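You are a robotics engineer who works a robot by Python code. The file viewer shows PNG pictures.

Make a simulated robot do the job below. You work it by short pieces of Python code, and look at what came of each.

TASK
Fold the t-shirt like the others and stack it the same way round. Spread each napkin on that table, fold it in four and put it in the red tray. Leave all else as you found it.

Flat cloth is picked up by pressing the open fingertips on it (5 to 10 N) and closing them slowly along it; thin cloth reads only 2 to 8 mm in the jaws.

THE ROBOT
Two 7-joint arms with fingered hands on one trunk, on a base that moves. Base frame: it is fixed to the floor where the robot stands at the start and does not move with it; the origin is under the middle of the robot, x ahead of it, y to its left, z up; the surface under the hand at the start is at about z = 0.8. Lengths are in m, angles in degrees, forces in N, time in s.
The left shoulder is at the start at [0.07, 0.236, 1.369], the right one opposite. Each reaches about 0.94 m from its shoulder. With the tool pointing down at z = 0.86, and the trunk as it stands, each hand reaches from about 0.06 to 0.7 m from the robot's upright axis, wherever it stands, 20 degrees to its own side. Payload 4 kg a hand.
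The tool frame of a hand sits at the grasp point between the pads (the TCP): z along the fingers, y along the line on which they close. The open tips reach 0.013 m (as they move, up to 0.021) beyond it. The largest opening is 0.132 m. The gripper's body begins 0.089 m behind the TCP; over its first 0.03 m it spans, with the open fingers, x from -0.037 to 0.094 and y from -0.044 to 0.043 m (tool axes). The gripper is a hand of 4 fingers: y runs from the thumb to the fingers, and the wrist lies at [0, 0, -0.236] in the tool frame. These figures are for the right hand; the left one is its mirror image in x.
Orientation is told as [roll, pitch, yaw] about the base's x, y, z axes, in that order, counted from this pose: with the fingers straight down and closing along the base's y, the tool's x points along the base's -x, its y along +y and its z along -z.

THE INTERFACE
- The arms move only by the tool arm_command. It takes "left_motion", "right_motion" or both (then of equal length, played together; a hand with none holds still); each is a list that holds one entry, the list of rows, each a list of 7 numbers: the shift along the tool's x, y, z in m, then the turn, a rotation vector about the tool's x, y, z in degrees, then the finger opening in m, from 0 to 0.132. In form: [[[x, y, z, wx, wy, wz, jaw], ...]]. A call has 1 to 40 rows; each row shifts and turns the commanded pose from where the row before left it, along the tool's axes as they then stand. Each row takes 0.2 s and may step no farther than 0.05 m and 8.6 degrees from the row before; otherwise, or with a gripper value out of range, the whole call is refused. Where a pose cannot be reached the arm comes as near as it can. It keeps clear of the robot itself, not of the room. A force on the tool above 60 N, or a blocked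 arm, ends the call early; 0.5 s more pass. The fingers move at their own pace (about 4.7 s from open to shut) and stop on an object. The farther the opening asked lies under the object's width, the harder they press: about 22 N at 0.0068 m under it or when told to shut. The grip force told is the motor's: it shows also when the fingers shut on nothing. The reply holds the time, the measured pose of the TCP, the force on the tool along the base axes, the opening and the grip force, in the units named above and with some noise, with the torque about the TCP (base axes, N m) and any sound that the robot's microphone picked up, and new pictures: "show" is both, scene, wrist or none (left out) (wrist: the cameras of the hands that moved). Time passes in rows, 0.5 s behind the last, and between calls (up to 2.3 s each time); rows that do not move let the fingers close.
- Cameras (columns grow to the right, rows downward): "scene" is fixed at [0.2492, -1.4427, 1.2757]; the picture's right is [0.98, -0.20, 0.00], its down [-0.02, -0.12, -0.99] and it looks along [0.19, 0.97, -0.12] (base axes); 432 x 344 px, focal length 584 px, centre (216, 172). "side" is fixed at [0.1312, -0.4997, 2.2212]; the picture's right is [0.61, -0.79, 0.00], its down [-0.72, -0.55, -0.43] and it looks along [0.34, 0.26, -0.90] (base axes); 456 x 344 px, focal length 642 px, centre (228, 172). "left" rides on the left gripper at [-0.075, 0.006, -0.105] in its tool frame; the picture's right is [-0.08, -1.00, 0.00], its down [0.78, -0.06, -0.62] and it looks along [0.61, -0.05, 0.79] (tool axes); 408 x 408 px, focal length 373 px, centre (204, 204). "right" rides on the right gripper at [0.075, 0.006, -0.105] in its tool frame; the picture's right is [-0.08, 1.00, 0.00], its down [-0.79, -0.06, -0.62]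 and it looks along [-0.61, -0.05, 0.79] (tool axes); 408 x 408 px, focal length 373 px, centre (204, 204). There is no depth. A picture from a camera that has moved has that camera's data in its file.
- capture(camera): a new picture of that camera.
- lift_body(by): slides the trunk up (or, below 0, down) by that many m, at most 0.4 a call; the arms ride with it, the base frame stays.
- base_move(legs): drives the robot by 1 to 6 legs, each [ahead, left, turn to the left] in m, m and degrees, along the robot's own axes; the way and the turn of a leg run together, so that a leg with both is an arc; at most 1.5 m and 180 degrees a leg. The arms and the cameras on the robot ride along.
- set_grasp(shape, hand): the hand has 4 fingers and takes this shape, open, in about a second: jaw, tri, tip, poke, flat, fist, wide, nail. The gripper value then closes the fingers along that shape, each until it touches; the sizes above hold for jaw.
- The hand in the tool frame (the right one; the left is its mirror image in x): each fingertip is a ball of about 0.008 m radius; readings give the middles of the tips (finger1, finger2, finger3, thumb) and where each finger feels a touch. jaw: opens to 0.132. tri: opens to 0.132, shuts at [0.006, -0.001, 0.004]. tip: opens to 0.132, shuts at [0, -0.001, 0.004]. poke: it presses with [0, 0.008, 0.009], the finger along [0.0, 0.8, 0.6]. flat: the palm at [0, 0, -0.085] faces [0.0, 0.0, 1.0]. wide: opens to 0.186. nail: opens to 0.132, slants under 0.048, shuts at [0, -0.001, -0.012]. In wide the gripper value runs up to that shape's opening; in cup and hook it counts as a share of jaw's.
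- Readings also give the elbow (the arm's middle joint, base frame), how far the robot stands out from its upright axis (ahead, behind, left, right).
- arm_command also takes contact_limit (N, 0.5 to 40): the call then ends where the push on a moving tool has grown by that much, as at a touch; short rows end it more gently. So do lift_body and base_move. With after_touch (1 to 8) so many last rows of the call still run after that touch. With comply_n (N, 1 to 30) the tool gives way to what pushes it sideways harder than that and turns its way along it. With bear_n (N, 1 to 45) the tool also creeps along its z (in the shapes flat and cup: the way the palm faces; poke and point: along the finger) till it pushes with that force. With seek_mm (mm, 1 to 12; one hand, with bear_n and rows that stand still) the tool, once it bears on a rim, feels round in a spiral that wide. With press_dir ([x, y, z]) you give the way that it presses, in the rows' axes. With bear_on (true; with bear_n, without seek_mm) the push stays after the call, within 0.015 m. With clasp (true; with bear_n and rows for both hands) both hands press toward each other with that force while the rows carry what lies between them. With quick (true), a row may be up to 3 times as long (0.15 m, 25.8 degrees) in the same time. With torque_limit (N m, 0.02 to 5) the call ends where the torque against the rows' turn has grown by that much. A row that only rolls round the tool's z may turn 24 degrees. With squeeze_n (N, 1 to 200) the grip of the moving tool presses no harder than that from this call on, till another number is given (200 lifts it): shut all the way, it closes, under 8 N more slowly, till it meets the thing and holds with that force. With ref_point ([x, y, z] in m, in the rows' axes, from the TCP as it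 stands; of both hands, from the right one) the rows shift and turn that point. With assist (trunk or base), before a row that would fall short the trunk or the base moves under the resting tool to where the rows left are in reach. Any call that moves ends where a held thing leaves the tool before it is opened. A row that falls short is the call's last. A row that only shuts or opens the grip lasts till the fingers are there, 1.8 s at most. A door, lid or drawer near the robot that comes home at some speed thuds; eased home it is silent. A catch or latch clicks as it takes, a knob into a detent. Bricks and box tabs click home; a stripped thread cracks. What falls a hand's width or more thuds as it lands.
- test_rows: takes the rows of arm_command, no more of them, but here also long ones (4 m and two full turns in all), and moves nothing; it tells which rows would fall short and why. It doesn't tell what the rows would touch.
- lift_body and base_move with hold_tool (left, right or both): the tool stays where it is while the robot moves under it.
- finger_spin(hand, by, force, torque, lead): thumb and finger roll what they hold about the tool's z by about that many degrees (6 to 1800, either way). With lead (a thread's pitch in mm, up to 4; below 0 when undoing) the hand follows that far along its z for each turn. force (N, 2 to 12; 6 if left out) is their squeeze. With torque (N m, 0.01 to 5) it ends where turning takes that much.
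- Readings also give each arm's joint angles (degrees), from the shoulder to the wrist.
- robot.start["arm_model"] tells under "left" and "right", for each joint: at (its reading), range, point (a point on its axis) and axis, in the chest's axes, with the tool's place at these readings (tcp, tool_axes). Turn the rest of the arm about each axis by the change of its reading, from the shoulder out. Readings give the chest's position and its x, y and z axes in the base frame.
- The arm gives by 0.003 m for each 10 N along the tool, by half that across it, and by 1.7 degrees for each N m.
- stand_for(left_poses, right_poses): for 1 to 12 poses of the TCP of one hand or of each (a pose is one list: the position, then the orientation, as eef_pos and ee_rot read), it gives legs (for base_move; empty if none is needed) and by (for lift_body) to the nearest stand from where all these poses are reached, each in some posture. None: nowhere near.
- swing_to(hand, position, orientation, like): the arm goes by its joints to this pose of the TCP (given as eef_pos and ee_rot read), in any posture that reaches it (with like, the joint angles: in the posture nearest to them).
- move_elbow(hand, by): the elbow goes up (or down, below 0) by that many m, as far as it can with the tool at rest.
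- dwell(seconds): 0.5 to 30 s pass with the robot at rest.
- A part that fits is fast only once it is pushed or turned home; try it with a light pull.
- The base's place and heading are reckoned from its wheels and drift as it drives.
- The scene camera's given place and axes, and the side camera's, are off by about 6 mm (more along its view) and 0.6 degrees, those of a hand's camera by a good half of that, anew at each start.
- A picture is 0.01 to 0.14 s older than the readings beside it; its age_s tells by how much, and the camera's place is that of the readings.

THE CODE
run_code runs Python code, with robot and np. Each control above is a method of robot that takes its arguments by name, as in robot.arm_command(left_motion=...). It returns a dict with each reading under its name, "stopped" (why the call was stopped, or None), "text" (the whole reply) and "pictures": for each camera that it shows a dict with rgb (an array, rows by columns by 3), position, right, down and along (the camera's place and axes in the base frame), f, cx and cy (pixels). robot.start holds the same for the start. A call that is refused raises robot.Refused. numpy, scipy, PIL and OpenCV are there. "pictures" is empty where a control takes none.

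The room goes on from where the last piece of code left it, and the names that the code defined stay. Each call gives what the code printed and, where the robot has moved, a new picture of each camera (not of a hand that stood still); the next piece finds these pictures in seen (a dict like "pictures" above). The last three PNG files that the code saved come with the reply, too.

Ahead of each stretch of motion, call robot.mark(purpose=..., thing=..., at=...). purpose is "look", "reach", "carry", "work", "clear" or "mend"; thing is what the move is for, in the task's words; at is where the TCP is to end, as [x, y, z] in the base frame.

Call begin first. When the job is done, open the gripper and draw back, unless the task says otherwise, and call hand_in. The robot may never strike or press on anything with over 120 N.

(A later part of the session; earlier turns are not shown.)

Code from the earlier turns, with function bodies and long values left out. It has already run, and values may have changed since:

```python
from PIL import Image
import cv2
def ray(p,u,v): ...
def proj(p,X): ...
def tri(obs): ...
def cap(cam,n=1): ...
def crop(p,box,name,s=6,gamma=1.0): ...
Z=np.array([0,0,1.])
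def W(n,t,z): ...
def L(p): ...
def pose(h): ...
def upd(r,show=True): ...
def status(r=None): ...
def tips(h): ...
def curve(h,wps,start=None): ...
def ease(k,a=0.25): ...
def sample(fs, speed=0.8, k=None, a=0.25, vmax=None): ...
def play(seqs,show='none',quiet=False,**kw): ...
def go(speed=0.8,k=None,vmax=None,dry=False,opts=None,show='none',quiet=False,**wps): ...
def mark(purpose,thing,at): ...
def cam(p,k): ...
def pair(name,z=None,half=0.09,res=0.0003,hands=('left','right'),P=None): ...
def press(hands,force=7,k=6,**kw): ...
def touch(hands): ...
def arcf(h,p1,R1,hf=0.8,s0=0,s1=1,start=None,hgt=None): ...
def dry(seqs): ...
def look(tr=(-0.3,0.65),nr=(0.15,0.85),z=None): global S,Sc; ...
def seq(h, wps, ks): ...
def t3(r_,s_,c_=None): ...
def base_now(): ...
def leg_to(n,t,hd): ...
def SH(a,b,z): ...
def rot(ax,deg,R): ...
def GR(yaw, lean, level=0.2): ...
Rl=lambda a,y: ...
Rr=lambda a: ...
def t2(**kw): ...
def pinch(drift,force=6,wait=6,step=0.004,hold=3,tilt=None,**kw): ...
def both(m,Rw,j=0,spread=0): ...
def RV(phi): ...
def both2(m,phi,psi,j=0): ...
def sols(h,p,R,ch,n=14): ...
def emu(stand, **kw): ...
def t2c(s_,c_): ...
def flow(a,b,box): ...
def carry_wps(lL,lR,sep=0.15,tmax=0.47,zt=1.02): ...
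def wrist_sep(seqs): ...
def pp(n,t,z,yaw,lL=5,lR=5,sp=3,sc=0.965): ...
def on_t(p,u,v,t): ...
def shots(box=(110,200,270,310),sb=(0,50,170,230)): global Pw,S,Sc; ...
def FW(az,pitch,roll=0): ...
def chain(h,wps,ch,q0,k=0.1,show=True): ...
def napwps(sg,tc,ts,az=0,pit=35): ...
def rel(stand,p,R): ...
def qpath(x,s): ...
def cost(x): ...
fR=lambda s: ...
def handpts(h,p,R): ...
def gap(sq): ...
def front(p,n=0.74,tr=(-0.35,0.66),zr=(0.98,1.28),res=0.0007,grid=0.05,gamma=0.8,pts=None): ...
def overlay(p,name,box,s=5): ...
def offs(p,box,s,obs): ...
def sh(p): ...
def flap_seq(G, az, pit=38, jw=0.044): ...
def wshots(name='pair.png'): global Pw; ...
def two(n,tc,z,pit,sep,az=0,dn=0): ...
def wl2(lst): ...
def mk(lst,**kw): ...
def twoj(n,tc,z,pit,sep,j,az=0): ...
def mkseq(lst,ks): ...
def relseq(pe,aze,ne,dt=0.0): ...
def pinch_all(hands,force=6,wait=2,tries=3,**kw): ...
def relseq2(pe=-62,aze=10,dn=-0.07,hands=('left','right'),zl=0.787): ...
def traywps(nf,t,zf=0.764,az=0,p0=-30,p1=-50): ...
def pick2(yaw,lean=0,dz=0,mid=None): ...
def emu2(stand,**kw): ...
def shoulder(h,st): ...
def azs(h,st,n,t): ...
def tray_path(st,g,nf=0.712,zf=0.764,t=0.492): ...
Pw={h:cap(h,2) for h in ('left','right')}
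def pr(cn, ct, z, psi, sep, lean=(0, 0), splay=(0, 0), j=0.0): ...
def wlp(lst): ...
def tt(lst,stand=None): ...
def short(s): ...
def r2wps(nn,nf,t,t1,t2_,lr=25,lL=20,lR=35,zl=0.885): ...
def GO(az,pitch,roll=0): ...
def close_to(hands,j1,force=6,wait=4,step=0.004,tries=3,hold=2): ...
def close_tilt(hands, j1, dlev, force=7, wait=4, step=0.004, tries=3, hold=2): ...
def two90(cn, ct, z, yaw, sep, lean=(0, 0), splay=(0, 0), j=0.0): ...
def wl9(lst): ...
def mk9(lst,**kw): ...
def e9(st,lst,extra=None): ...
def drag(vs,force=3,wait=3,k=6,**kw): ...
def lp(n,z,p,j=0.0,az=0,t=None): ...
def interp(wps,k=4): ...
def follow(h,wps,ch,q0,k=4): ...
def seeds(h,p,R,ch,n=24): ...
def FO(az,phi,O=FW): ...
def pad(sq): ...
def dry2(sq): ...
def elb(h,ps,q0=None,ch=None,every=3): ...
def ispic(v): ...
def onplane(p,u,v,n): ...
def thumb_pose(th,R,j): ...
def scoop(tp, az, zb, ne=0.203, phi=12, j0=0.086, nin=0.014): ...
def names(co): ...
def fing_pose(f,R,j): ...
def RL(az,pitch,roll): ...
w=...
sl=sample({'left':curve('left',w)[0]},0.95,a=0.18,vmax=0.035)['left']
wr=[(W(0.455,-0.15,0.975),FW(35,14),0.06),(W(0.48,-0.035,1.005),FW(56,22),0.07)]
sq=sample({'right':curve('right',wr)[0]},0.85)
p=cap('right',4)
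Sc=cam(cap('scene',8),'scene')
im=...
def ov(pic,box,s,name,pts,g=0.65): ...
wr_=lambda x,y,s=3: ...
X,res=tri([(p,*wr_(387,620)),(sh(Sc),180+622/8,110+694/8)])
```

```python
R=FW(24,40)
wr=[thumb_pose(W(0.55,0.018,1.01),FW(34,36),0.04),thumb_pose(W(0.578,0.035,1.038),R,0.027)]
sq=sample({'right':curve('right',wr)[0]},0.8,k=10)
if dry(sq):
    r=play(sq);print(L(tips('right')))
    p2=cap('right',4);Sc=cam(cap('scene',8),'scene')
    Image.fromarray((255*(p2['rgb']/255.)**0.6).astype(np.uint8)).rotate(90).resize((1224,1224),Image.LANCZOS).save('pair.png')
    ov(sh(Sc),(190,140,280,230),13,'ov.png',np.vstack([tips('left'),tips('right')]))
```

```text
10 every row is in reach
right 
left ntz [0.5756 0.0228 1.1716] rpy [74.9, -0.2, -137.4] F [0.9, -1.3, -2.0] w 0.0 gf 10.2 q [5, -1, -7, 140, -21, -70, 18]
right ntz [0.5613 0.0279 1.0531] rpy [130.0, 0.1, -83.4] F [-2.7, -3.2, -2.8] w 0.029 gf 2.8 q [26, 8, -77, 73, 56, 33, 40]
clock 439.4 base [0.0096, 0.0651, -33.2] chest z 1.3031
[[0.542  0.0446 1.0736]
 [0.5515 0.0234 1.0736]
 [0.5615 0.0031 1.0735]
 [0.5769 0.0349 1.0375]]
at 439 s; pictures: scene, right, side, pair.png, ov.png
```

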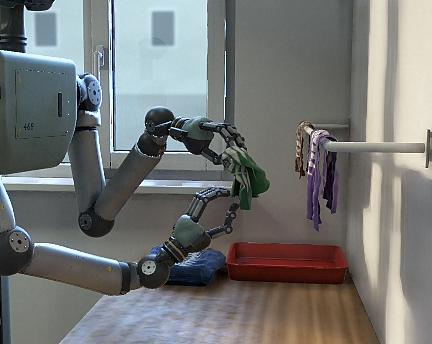

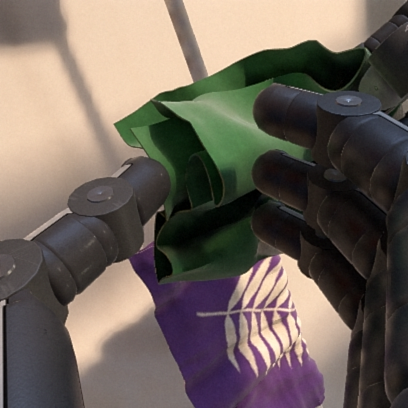

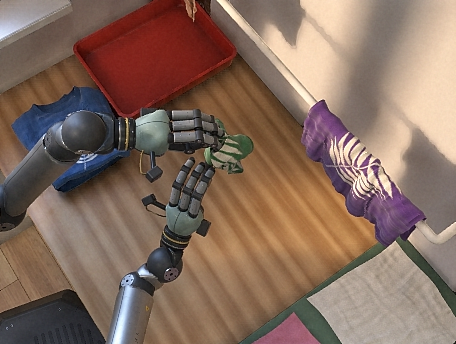

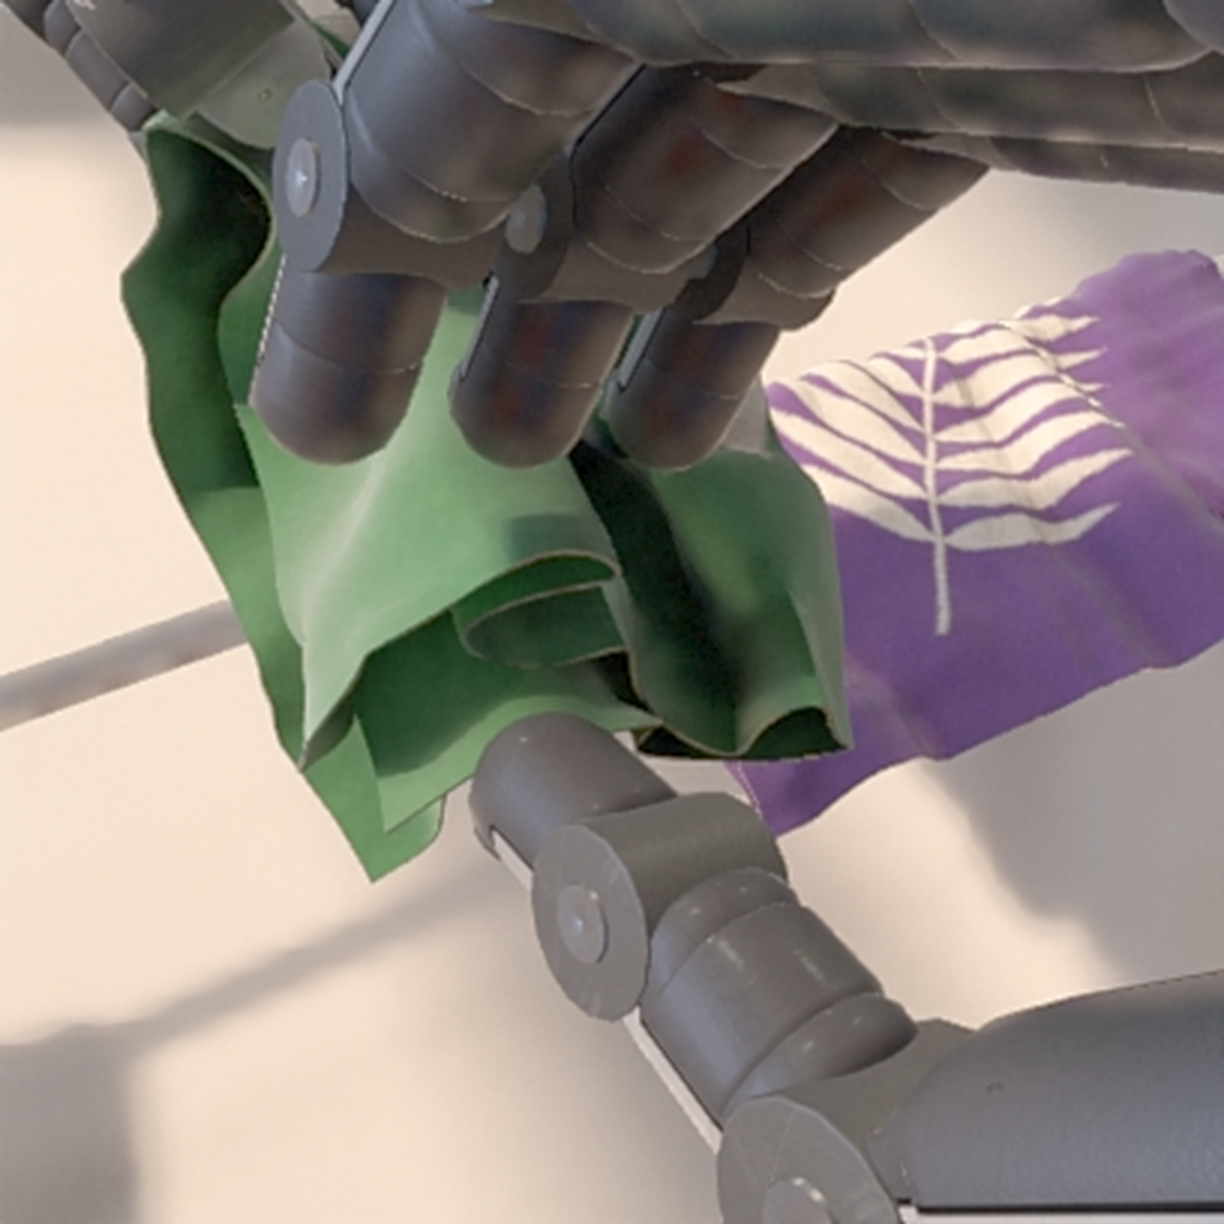

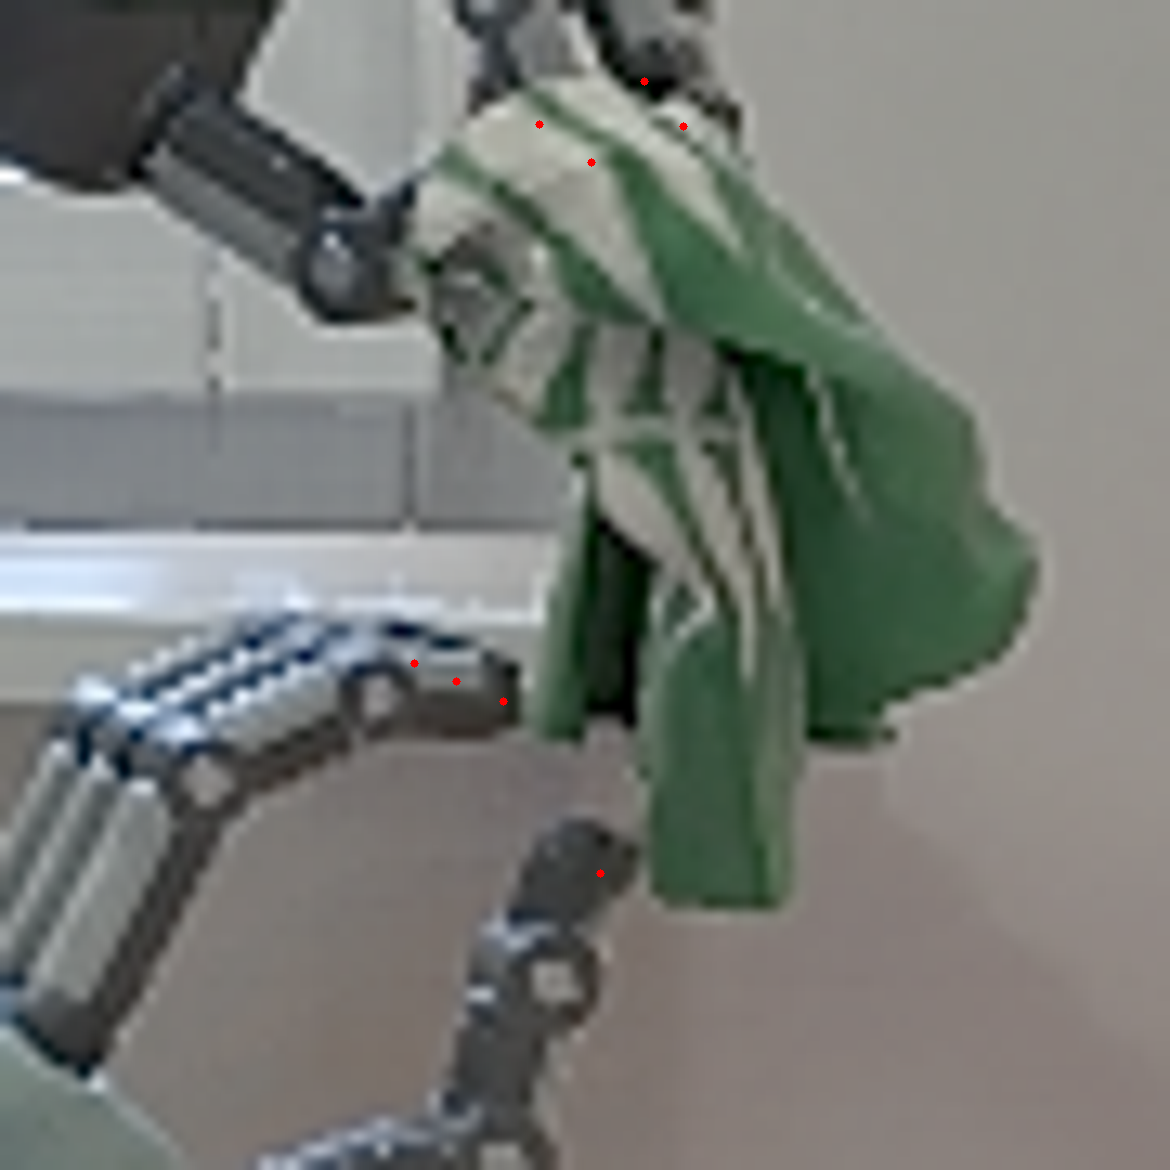

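```python
f1=lambda x,y:(408-(60+y/8),70+x/8)
f2=lambda x,y:(408-y/3,x/3)
for nm,a_,b_ in(('corner',(345,1066),(303,768)),('bend',(330,985),(310,735)),('bend2',(330,985),(365,657)),('Sright',(690,838),(615,572)),('Sleft',(492,915),(467,635)),('inner corner',(468,1175),(387,830)),('far corner',(615,1155),(373,880)),('tubeR',(1250,1020),(848,748))):
    X,res=tri([(p,*f1(*a_)),(p2,*f2(*b_))]);print(nm,L(X).round(4),res)
for x,y in((365,657),(420,625),(480,585),(540,556)):
    o,d=ray(p2,*f2(x,y));print([L(o+d*(z-o[2])/d[2]).round(3) for z in(1.058,1.064)])
```

```text
corner [0.597  0.0594 1.0662] [array([-1.8,  1.3]), array([ 3.5, -2. ])]
bend [0.5953 0.0572 1.0717] [array([-3.7,  2.7]), array([ 7.1, -3.9])]
bend2 [0.5772 0.0478 1.0665] [array([-0.8,  0.7]), array([ 1.6, -1. ])]
Sright [0.5779 0.0123 1.0659] [array([-0.5,  0.4]), array([ 0.9, -0.5])]
Sleft [0.5825 0.0337 1.0681] [array([-1.3,  1. ]), array([ 2.5, -1.5])]
inner corner [0.6    0.0518 1.0534] [array([-1. ,  0.7]), array([ 2., -1.])]
far corner [0.637  0.0544 1.062 ] [array([-1.1,  0.6]), array([ 2., -1.])]
tubeR [ 0.612  -0.0205  1.042 ] [array([-1.9,  0.9]), array([ 2.8, -1.5])]
[array([0.565, 0.049, 1.058]), array([0.575, 0.048, 1.064])]
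[array([0.562, 0.042, 1.058]), array([0.572, 0.041, 1.064])]
[array([0.558, 0.035, 1.058]), array([0.568, 0.033, 1.064])]
[array([0.557, 0.028, 1.058]), array([0.566, 0.025, 1.064])]
at 439 s; pictures: none, as the robot has not moved
```

```python
R=FW(20,40)
wr=[thumb_pose(W(*q),R,j) for q,j in(((0.588,0.0445,1.051),0.027),((0.588,0.0445,1.072),0.02),((0.587,0.044,1.085),0.008),((0.587,0.044,1.087),0.0),((0.587,0.044,1.087),0.0))]
sq={'right':seq('right',wr,[3,3,3,2,2])}
if dry(sq):
    r=play(sq,squeeze_n=14);touch(['right'])
    p3=cap('right',4);Sc=cam(cap('scene',8),'scene')
    Image.fromarray((255*(p3['rgb']/255.)**0.6).astype(np.uint8)).rotate(90).resize((1224,1224),Image.LANCZOS).save('pair.png')
    ov(sh(Sc),(190,140,280,230),13,'ov.png',np.vstack([tips('left'),tips('right')]))
```

```text
13 every row is in reach
right 
left ntz [0.5757 0.0228 1.1717] rpy [74.9, -0.2, -137.4] F [0.8, -1.1, -2.1] w 0.0 gf 9.5 q [5, -1, -7, 140, -21, -70, 18]
right ntz [0.5785 0.0413 1.0925] rpy [130.3, 0.0, -87.0] F [-2.9, -3.3, -2.7] w 0.005 gf 14.6 q [28, 6, -77, 76, 56, 27, 35]
clock 442.4 base [0.0096, 0.0651, -33.2] chest z 1.303
right [] M tool [-0.052  0.527 -0.003] F tool [-3.1 -0.1 -4.1]
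[[0.575  0.0411 1.1049]
 [0.5812 0.0417 1.0888]] [[0.001, 0.0116, 0.0055], [-0.0006, -0.0046, -0.0003]]
at 443 s; pictures: scene, right, side, pair.png, ov.png
```

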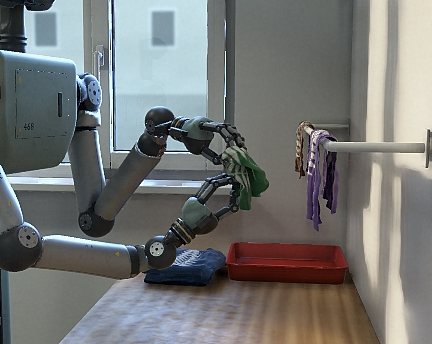

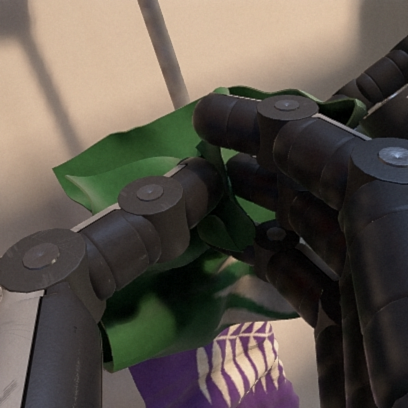

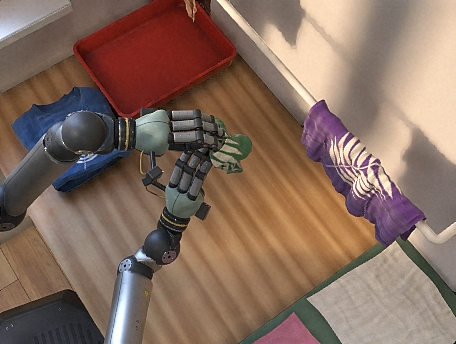

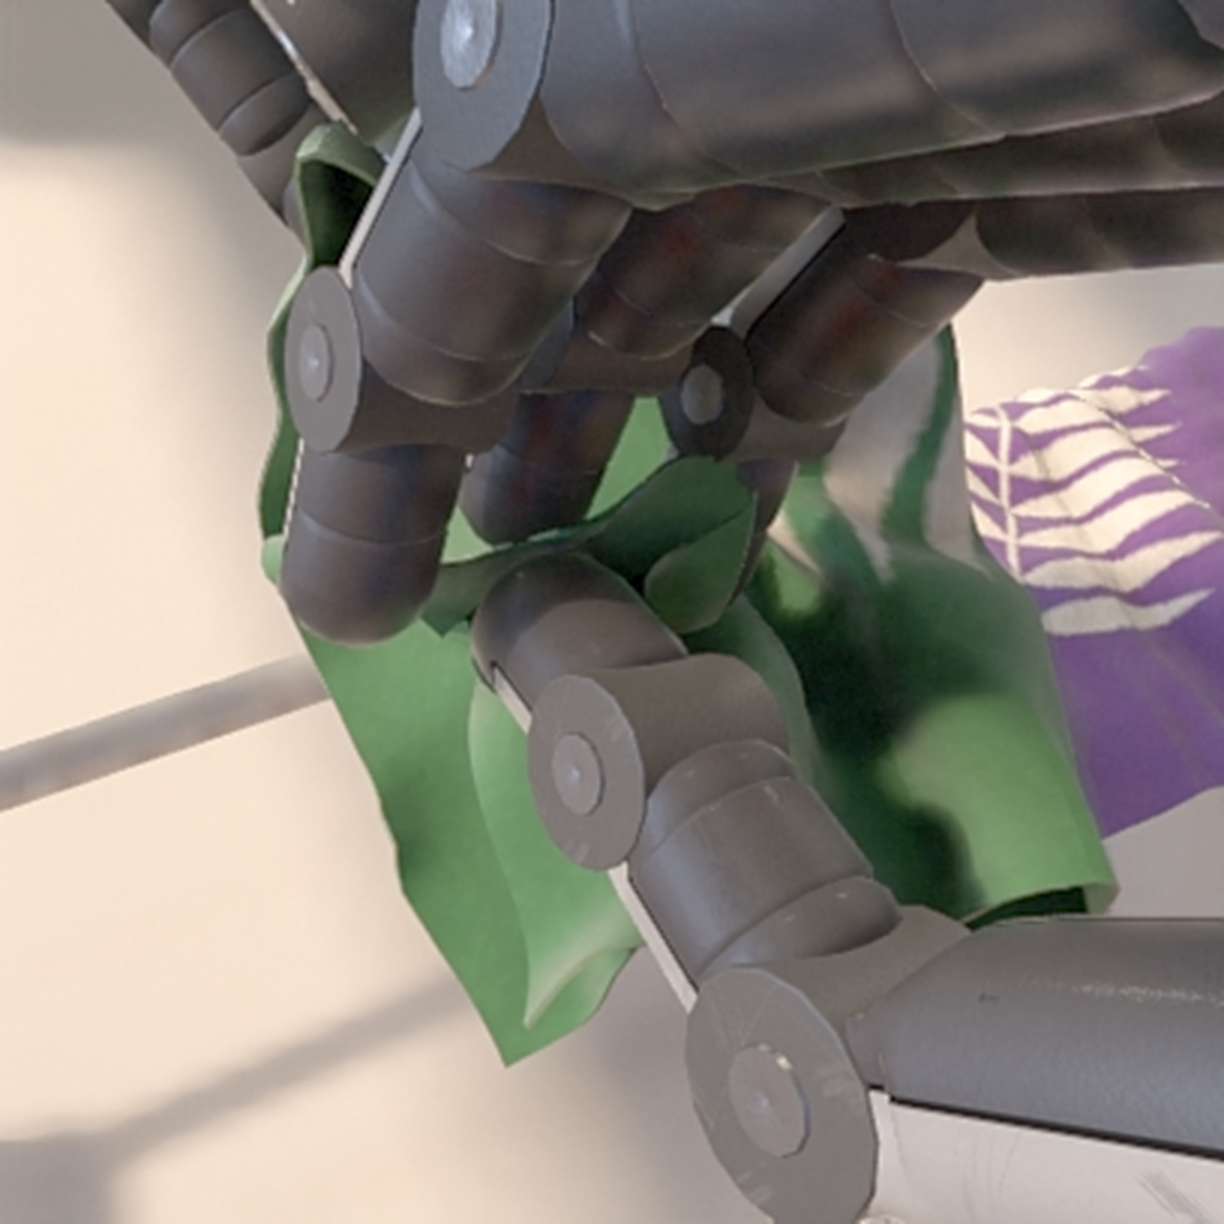

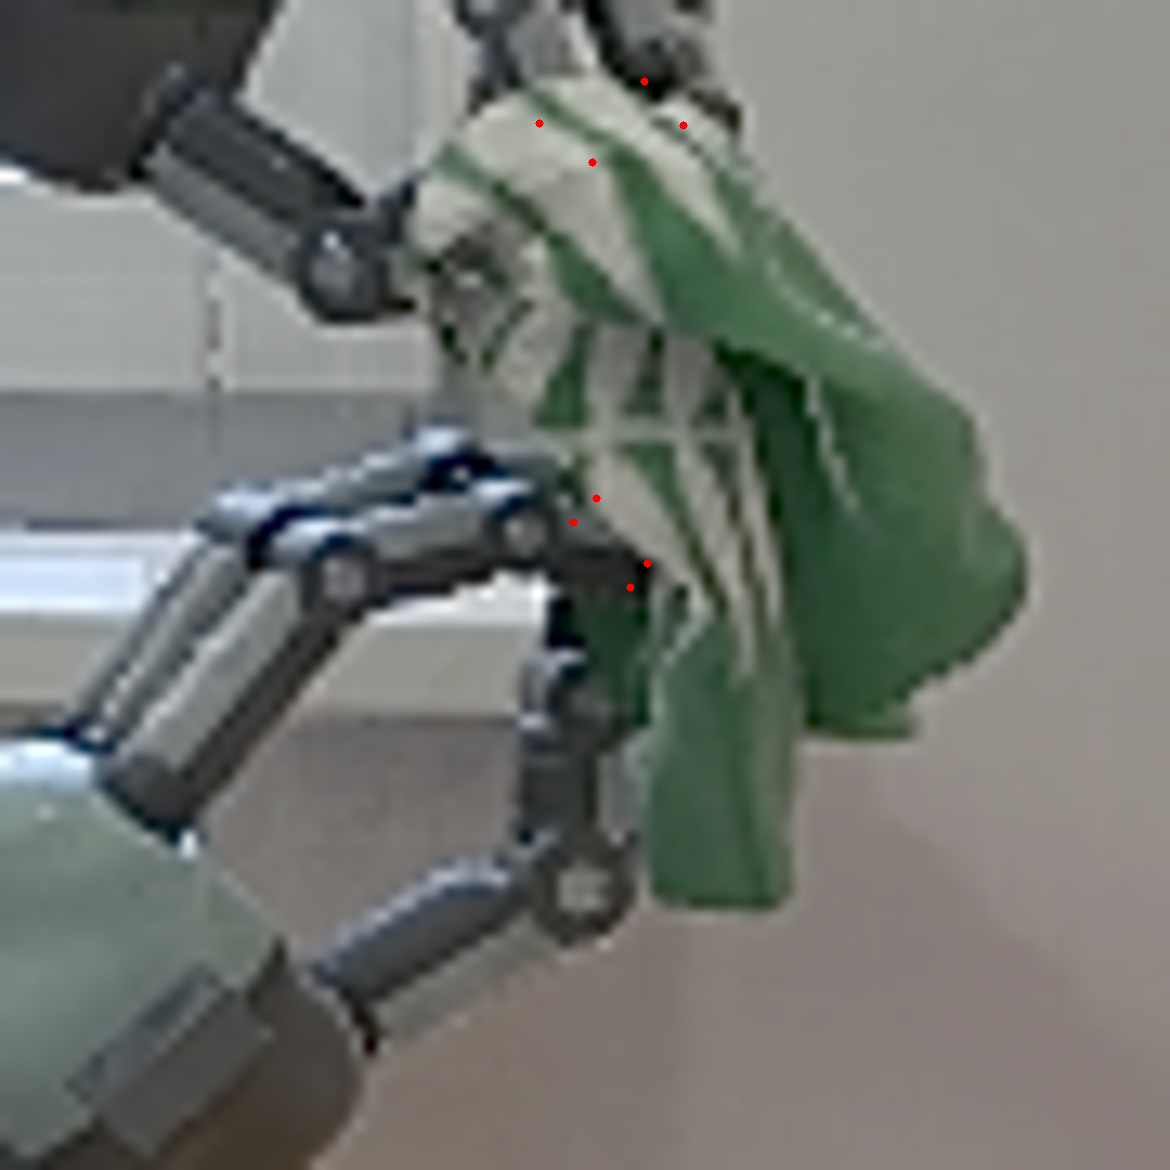

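```python
wl=[(W(0.595,0.06,1.165),FW(-32,-28),0.0),(W(0.592,0.07,1.168),FW(-33,-32),0.035),(W(0.545,0.125,1.17),FW(-40,-25),0.05),(W(0.47,0.125,1.07),FW(-52,-5),0.05),(W(0.42,0.07,0.99),FW(-58,5),0.05)]
wr=[(W(0.555,-0.015,1.11),FW(22,24),0.0),(W(0.55,-0.025,1.115),FW(22,18),0.0),(W(0.54,-0.055,1.17),FW(20,4),0.0),(W(0.535,-0.075,1.235),FW(18,-12),0.0),(W(0.535,-0.08,1.26),FW(18,-20),0.0)]
ks=[5,6,4,5,5]
sq={'left':seq('left',wl,ks),'right':seq('right',wr,ks)};print(gap(sq),[gap({h:[sq[h][i]] for h in sq}) for i in(0,3,6,10,14,20)])
if dry(sq):
    r=play(sq);print(L(np.array(r['left_elbow'])),L(np.array(r['right_elbow'])))
    shots(box=(150,70,310,320),sb=(170,120,360,300))
```

```text
0.013 [np.float64(0.015), np.float64(0.028), np.float64(0.046), np.float64(0.057), np.float64(0.118), np.float64(0.211)]
25 left hand would fall short: row 15, 16, 17, 18, 19, 20, 21, 22, 23, 24 (row 15: joint 4, 5 at its end (1 is at the shoulder); short by 0.019 m and 2.0 degrees; another posture of the arm reaches the last pose; with assist the robot looks for a place from which the rows are in reach)
left
at 443 s; pictures: scene, side
```

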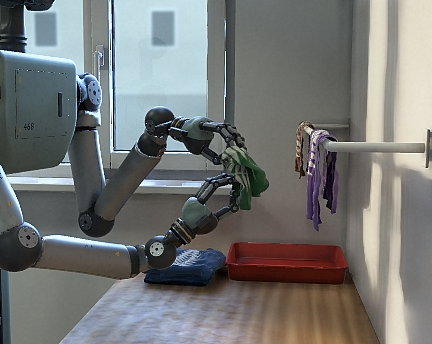

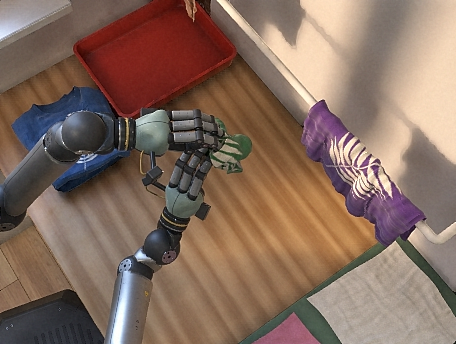

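```python
wl=[(W(0.60,0.06,1.163),FW(-31,-24),0.0),(W(0.60,0.07,1.163),FW(-31,-26),0.035),(W(0.58,0.135,1.135),FW(-34,-14),0.05),(W(0.52,0.135,1.04),FW(-45,2),0.05),(W(0.44,0.075,0.985),FW(-54,8),0.05)]
sq={'left':seq('left',wl,ks),'right':seq('right',wr,ks)};print(gap(sq),[gap({h:[sq[h][i]] for h in sq}) for i in(0,3,6,10,14,20)])
if dry(sq):
    r=play(sq);print(L(np.array(r['left_elbow'])),L(np.array(r['right_elbow'])))
    shots(box=(150,70,310,320),sb=(170,120,360,300))
```

```text
0.013 [np.float64(0.014), np.float64(0.028), np.float64(0.047), np.float64(0.058), np.float64(0.114), np.float64(0.232)]
25 every row is in reach
left 
left ntz [0.4395 0.0731 0.9852] rpy [97.9, 0.0, -161.0] F [2.2, -1.5, -2.1] w 0.0488 gf 0.1 q [-24, 51, -35, 123, 21, 19, 27]
right ntz [ 0.5349 -0.0808  1.2594] rpy [69.9, -0.1, -89.4] F [0.5, -3.1, -1.0] w 0.0 gf 14.2 q [82, 39, -59, 133, -68, -44, 132]
clock 450.6 base [0.0096, 0.0651, -33.2] chest z 1.3026
[0.1241 0.5452 1.0811] [ 0.2172 -0.4446  1.2801]
at 452 s; pictures: scene, right, left, side, scene_c.png, side.png, pair.png
```

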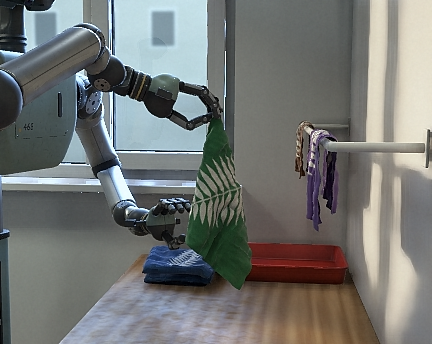

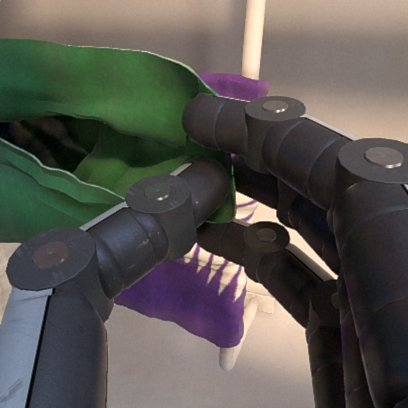

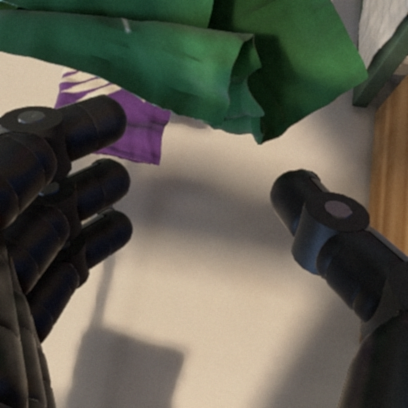

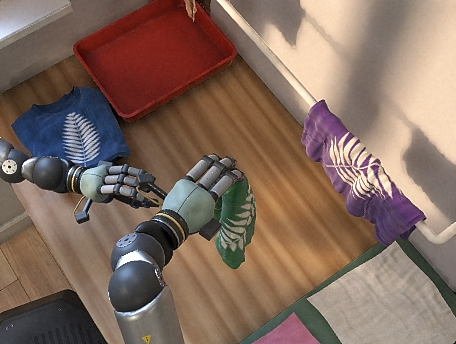

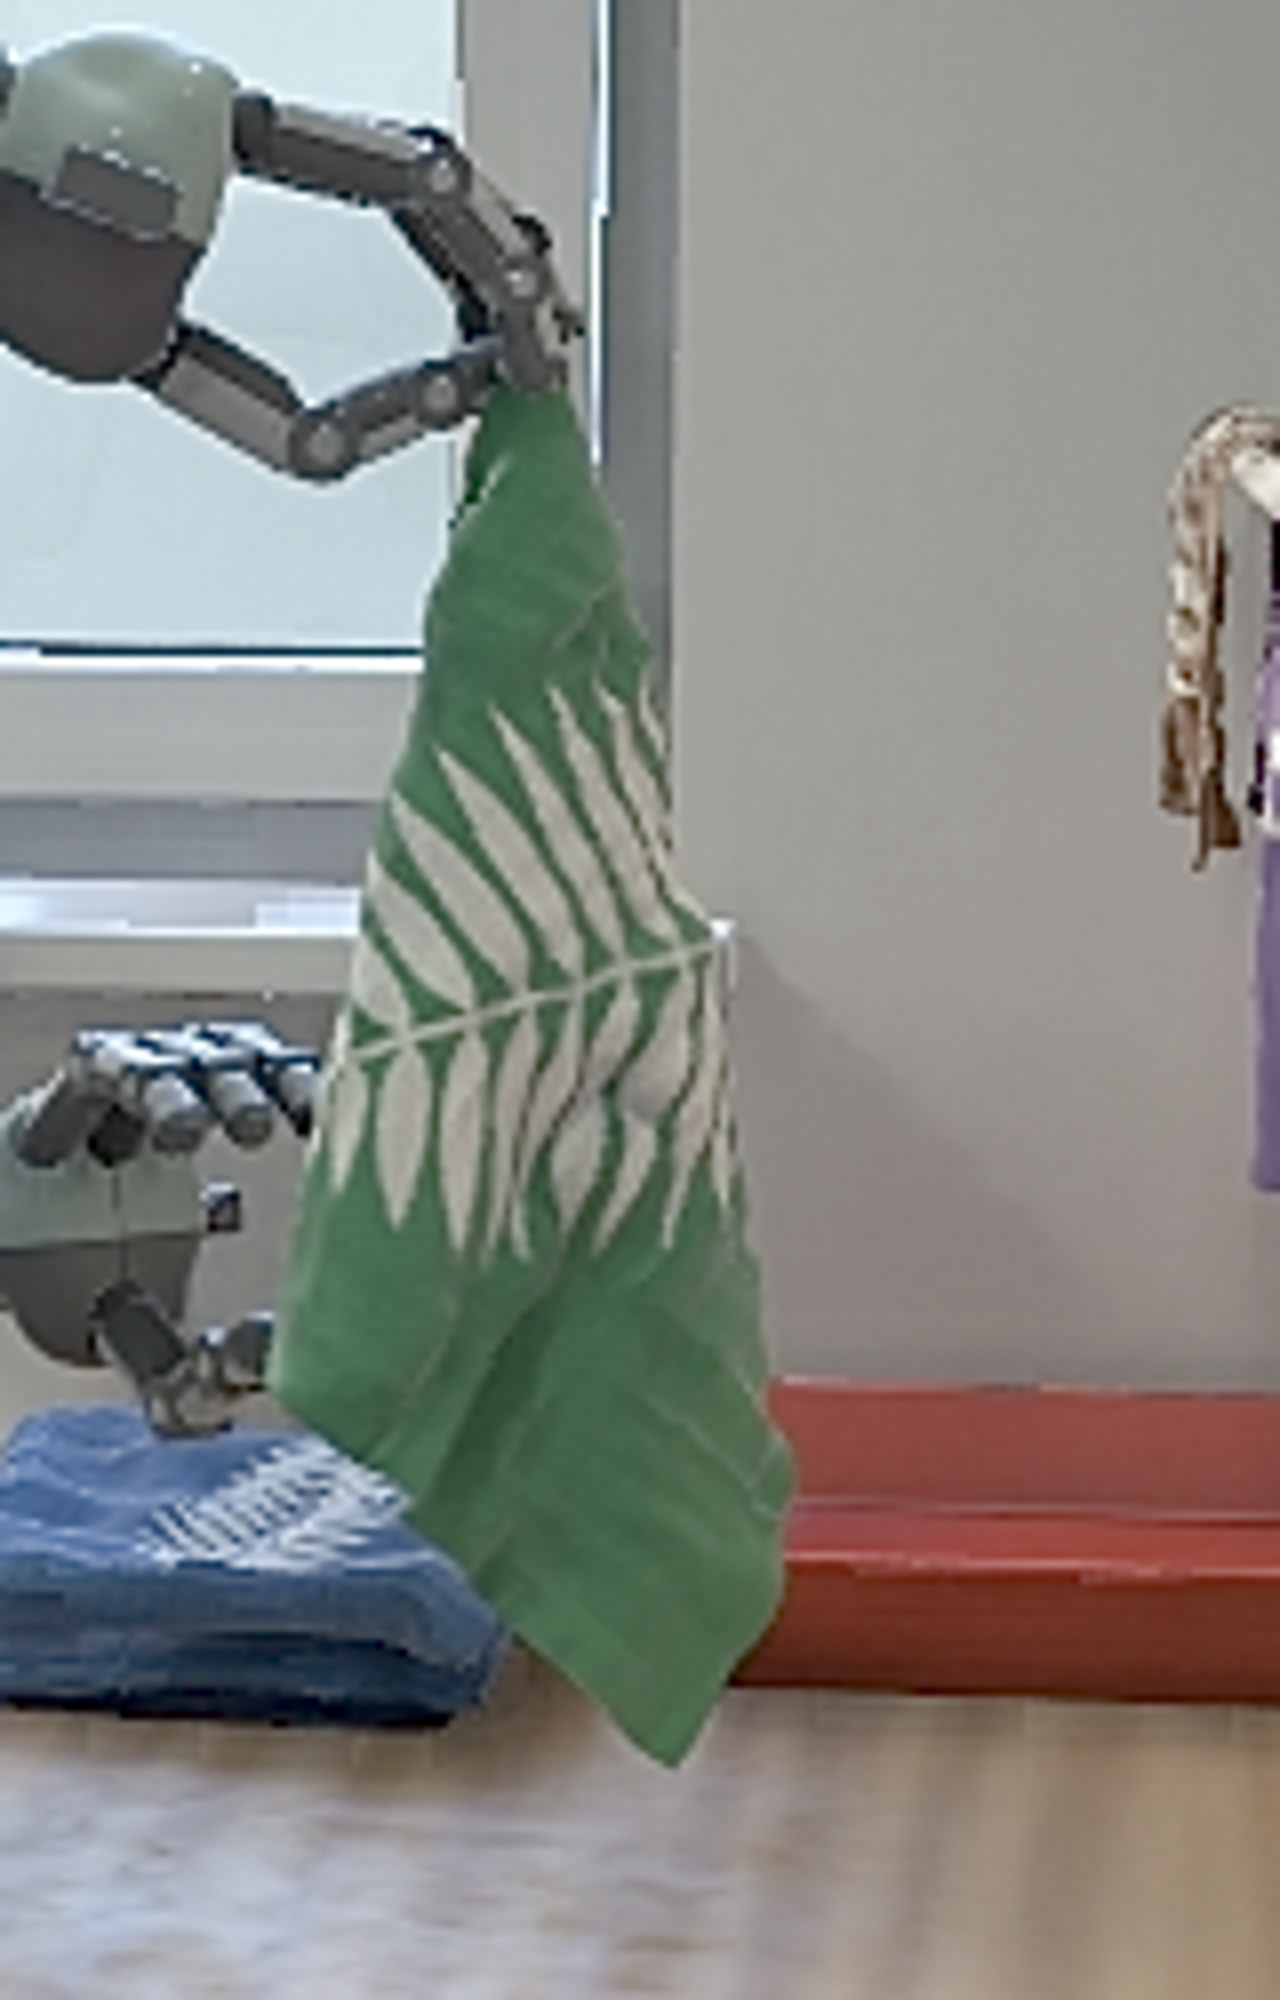

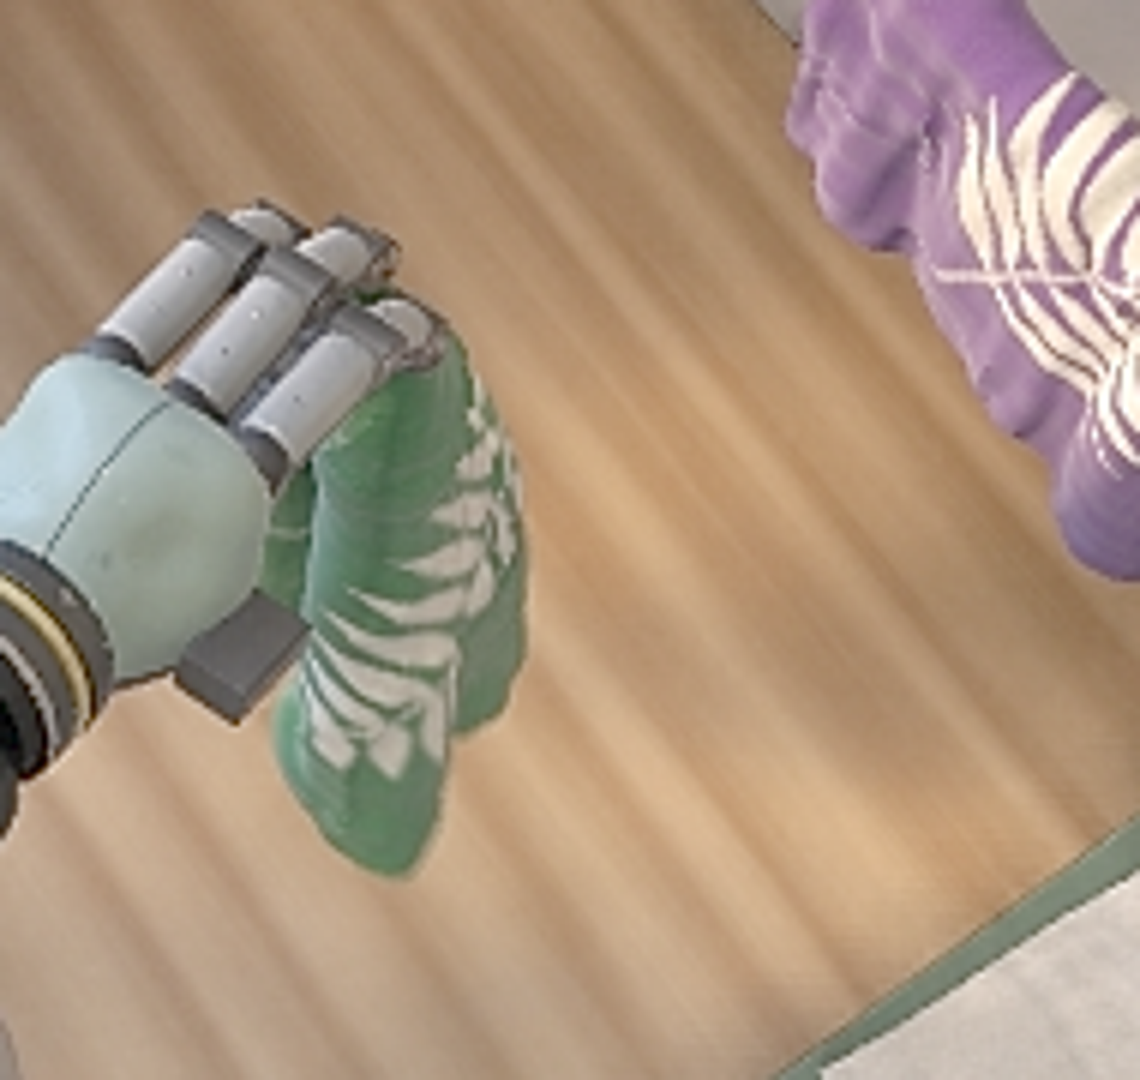

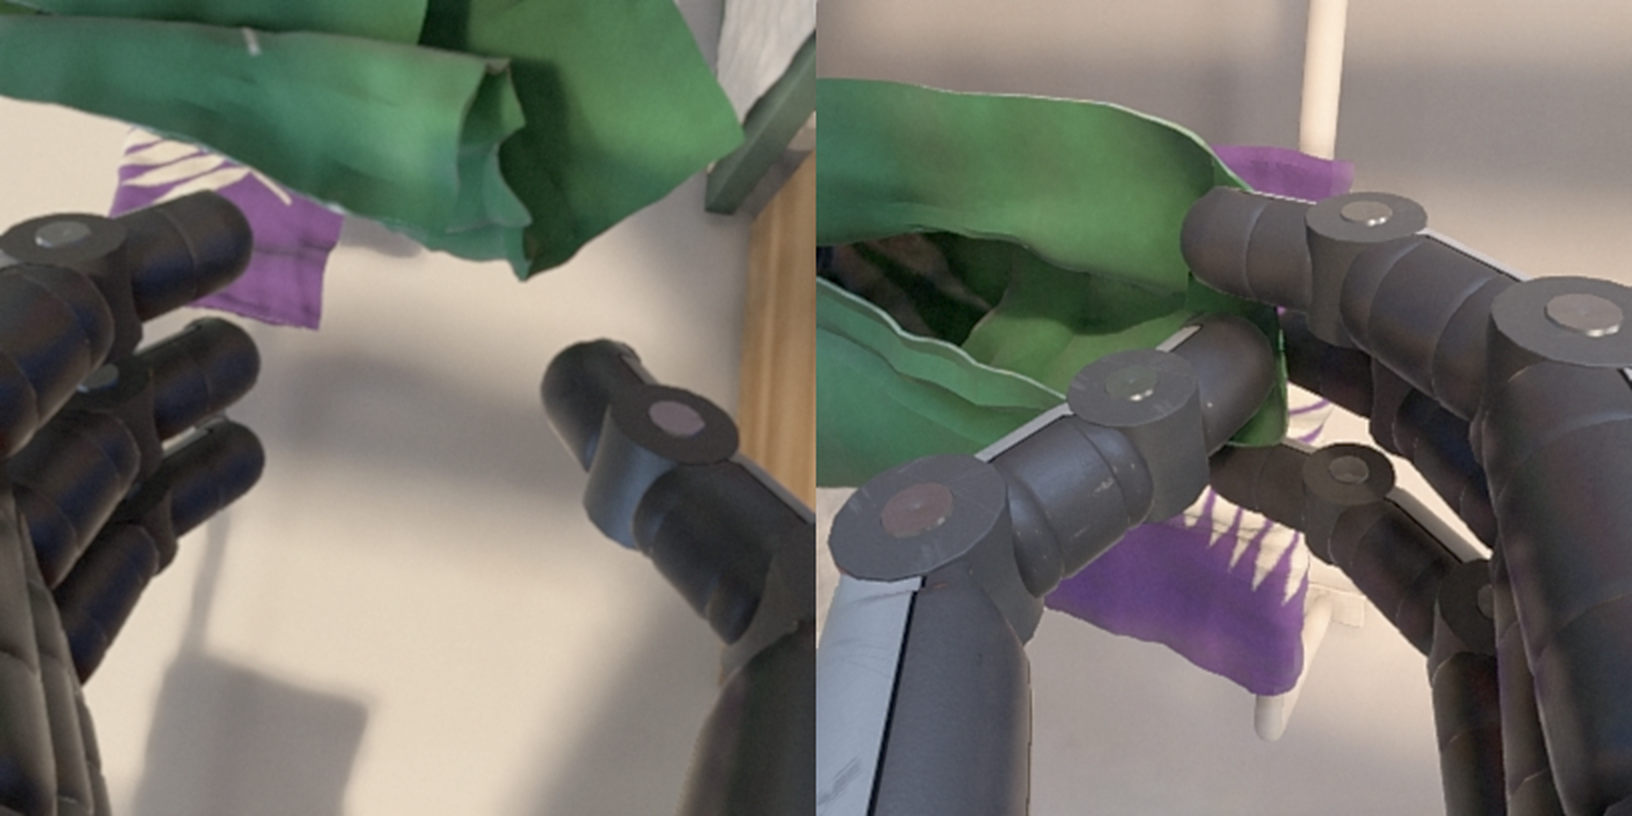

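```python
pl1=cap('left',4)
def upl(pic,name,g=0.6,left=True):
    Image.fromarray((255*(pic['rgb']/255.)**g).astype(np.uint8)).rotate(-90 if left else 90).resize((1224,1224),Image.LANCZOS).save(name)
fl_=lambda x,y:(y/3,408-x/3)
upl(pl1,'pair.png')
print('cam',L(np.array(pl1['position'])).round(3))
for nm,uv in(('corner',(255,31)),('outer',(263,140)),('bottom',(372,68))):
    o,d=ray(pl1,*uv);print(nm,[L(o+d*s).round(3).tolist() for s in(0.22,0.26,0.30,0.34,0.38)])
X,res=tri([(pl1,372,68),(sh(Sc),150+673/8,70+1768/8)]);print('bottom',L(X),res)
print(L(tips('right')))
```

```text
cam [0.318 0.113 0.977]
corner [[0.483, -0.032, 0.976], [0.513, -0.058, 0.975], [0.543, -0.085, 0.975], [0.573, -0.111, 0.975], [0.603, -0.138, 0.975]]
outer [[0.514, 0.015, 0.962], [0.55, -0.003, 0.959], [0.585, -0.021, 0.956], [0.621, -0.039, 0.953], [0.657, -0.057, 0.951]]
bottom [[0.483, -0.018, 0.914], [0.513, -0.042, 0.902], [0.543, -0.066, 0.891], [0.573, -0.089, 0.879], [0.603, -0.113, 0.868]]
bottom [ 0.5822 -0.0961  0.877 ] [array([-1.5,  0.7]), array([-0.3,  0.4])]
[[ 0.5302 -0.0583  1.2594]
 [ 0.5462 -0.0771  1.27  ]
 [ 0.5438 -0.1022  1.2591]
 [ 0.5352 -0.0811  1.2564]]
at 455 s; pictures: pair.png
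```

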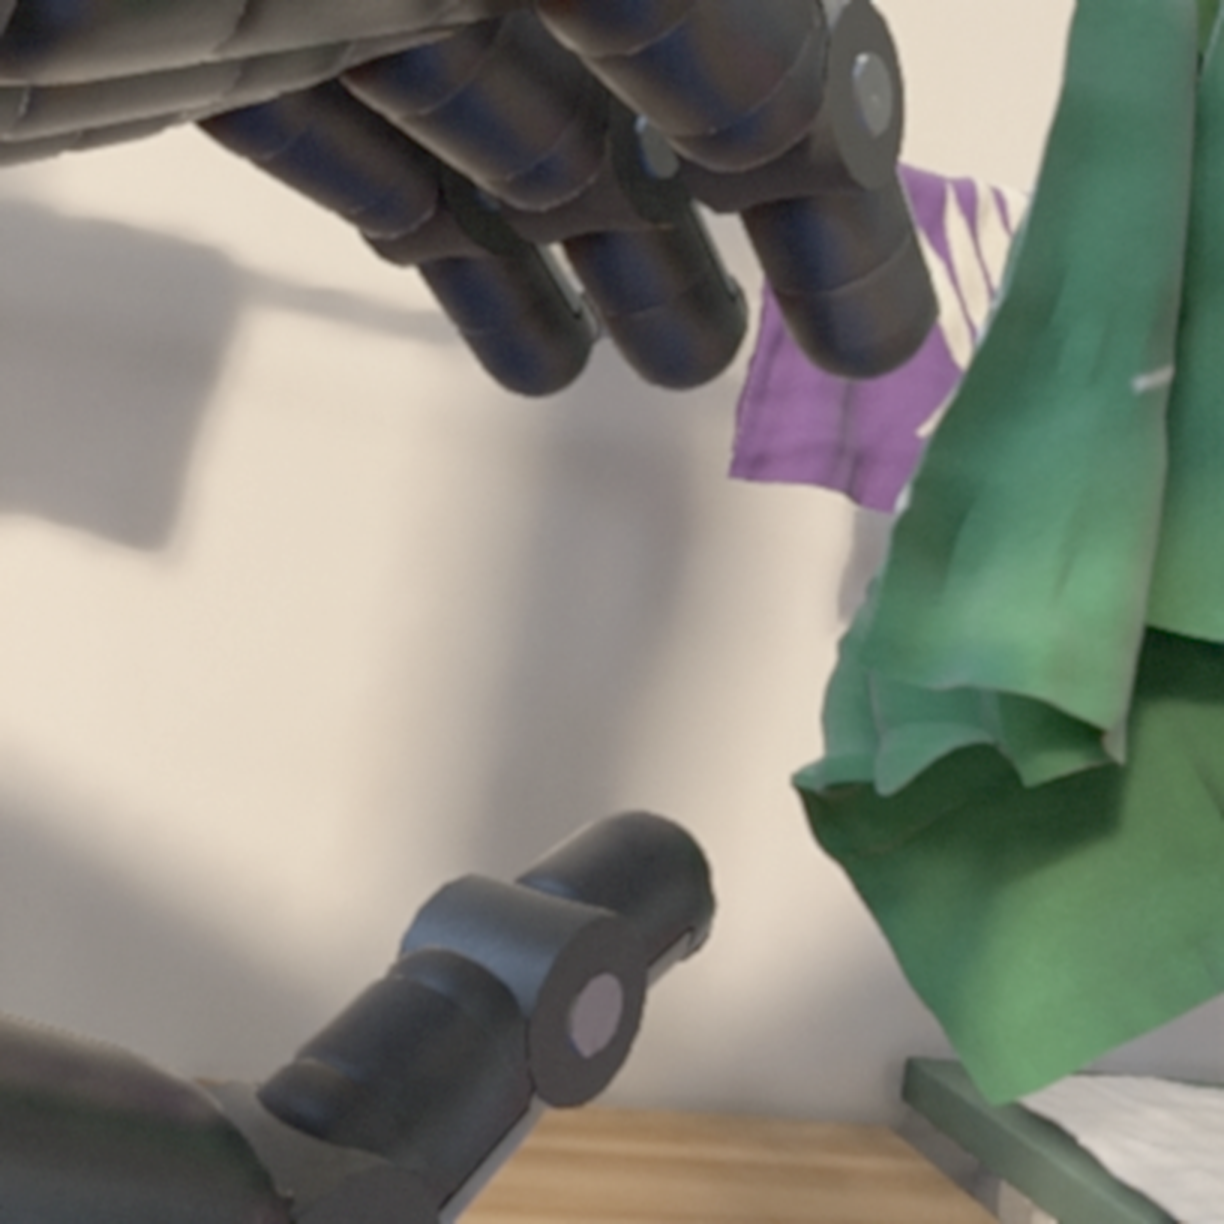

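```python
o,d=ray(pl1,*fl_(960,690));print([L(o+d*s).round(3).tolist() for s in(0.19,0.22,0.25,0.28)])
DZ=0.075
pr,Rr=pose('right')
wl=[thumb_pose(W(0.468,0.0,0.99+DZ-0.045),FW(-32,36),0.034)]
wr=[(pr+DZ*Z,Rr,0.0)]
sq=sample({'left':curve('left',wl)[0],'right':curve('right',wr)[0]},0.7,vmax=0.012)
elb('left',sq['left'],every=6)
if dry(sq):
    r=play(sq);print(L(np.array(r['left_elbow'])),L(tips('left')))
    pl2=cap('left',4);upl(pl2,'pair.png');Sc=cam(cap('scene',6),'scene');S=cam(cap('side',4),'side')
    ov(sh(Sc),(140,150,280,280),9,'ov.png',tips('left'))
```

```text
[[0.476, 0.009, 0.984], [0.501, -0.008, 0.985], [0.526, -0.024, 0.986], [0.551, -0.041, 0.987]]
0 [-22  50 -36 122  22  19  26] 0.0 elb [0.12 0.54 1.07]
6 [-16  25 -43 110  34  35  11] 0.0 elb [0.09 0.42 0.98]
8 [-14  20 -44 106  37  40   9] 0.0 elb [0.09 0.39 0.97]
9 every row is in reach
left 
left ntz [0.4515 0.0091 1.0401] rpy [126.0, -0.1, -139.3] F [1.1, -1.9, -2.2] w 0.0353 gf 0.0 q [-15, 19, -42, 107, 34, 40, 8]
right ntz [ 0.5346 -0.081   1.3351] rpy [70.0, -0.1, -89.2] F [0.5, -3.0, -0.9] w 0.0 gf 14.2 q [98, 38, -61, 129, -72, -33, 141]
clock 458.3 base [0.0096, 0.0651, -33.2] chest z 1.302
[0.0808 0.3843 0.9731] [[ 0.4297 -0.0048  1.0626]
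 [ 0.4422  0.0143  1.0638]
 [ 0.4549  0.0342  1.063 ]
 [ 0.4667 -0.0005  1.0201]]
at 458 s; pictures: scene, right, left, side, pair.png, ov.png
```

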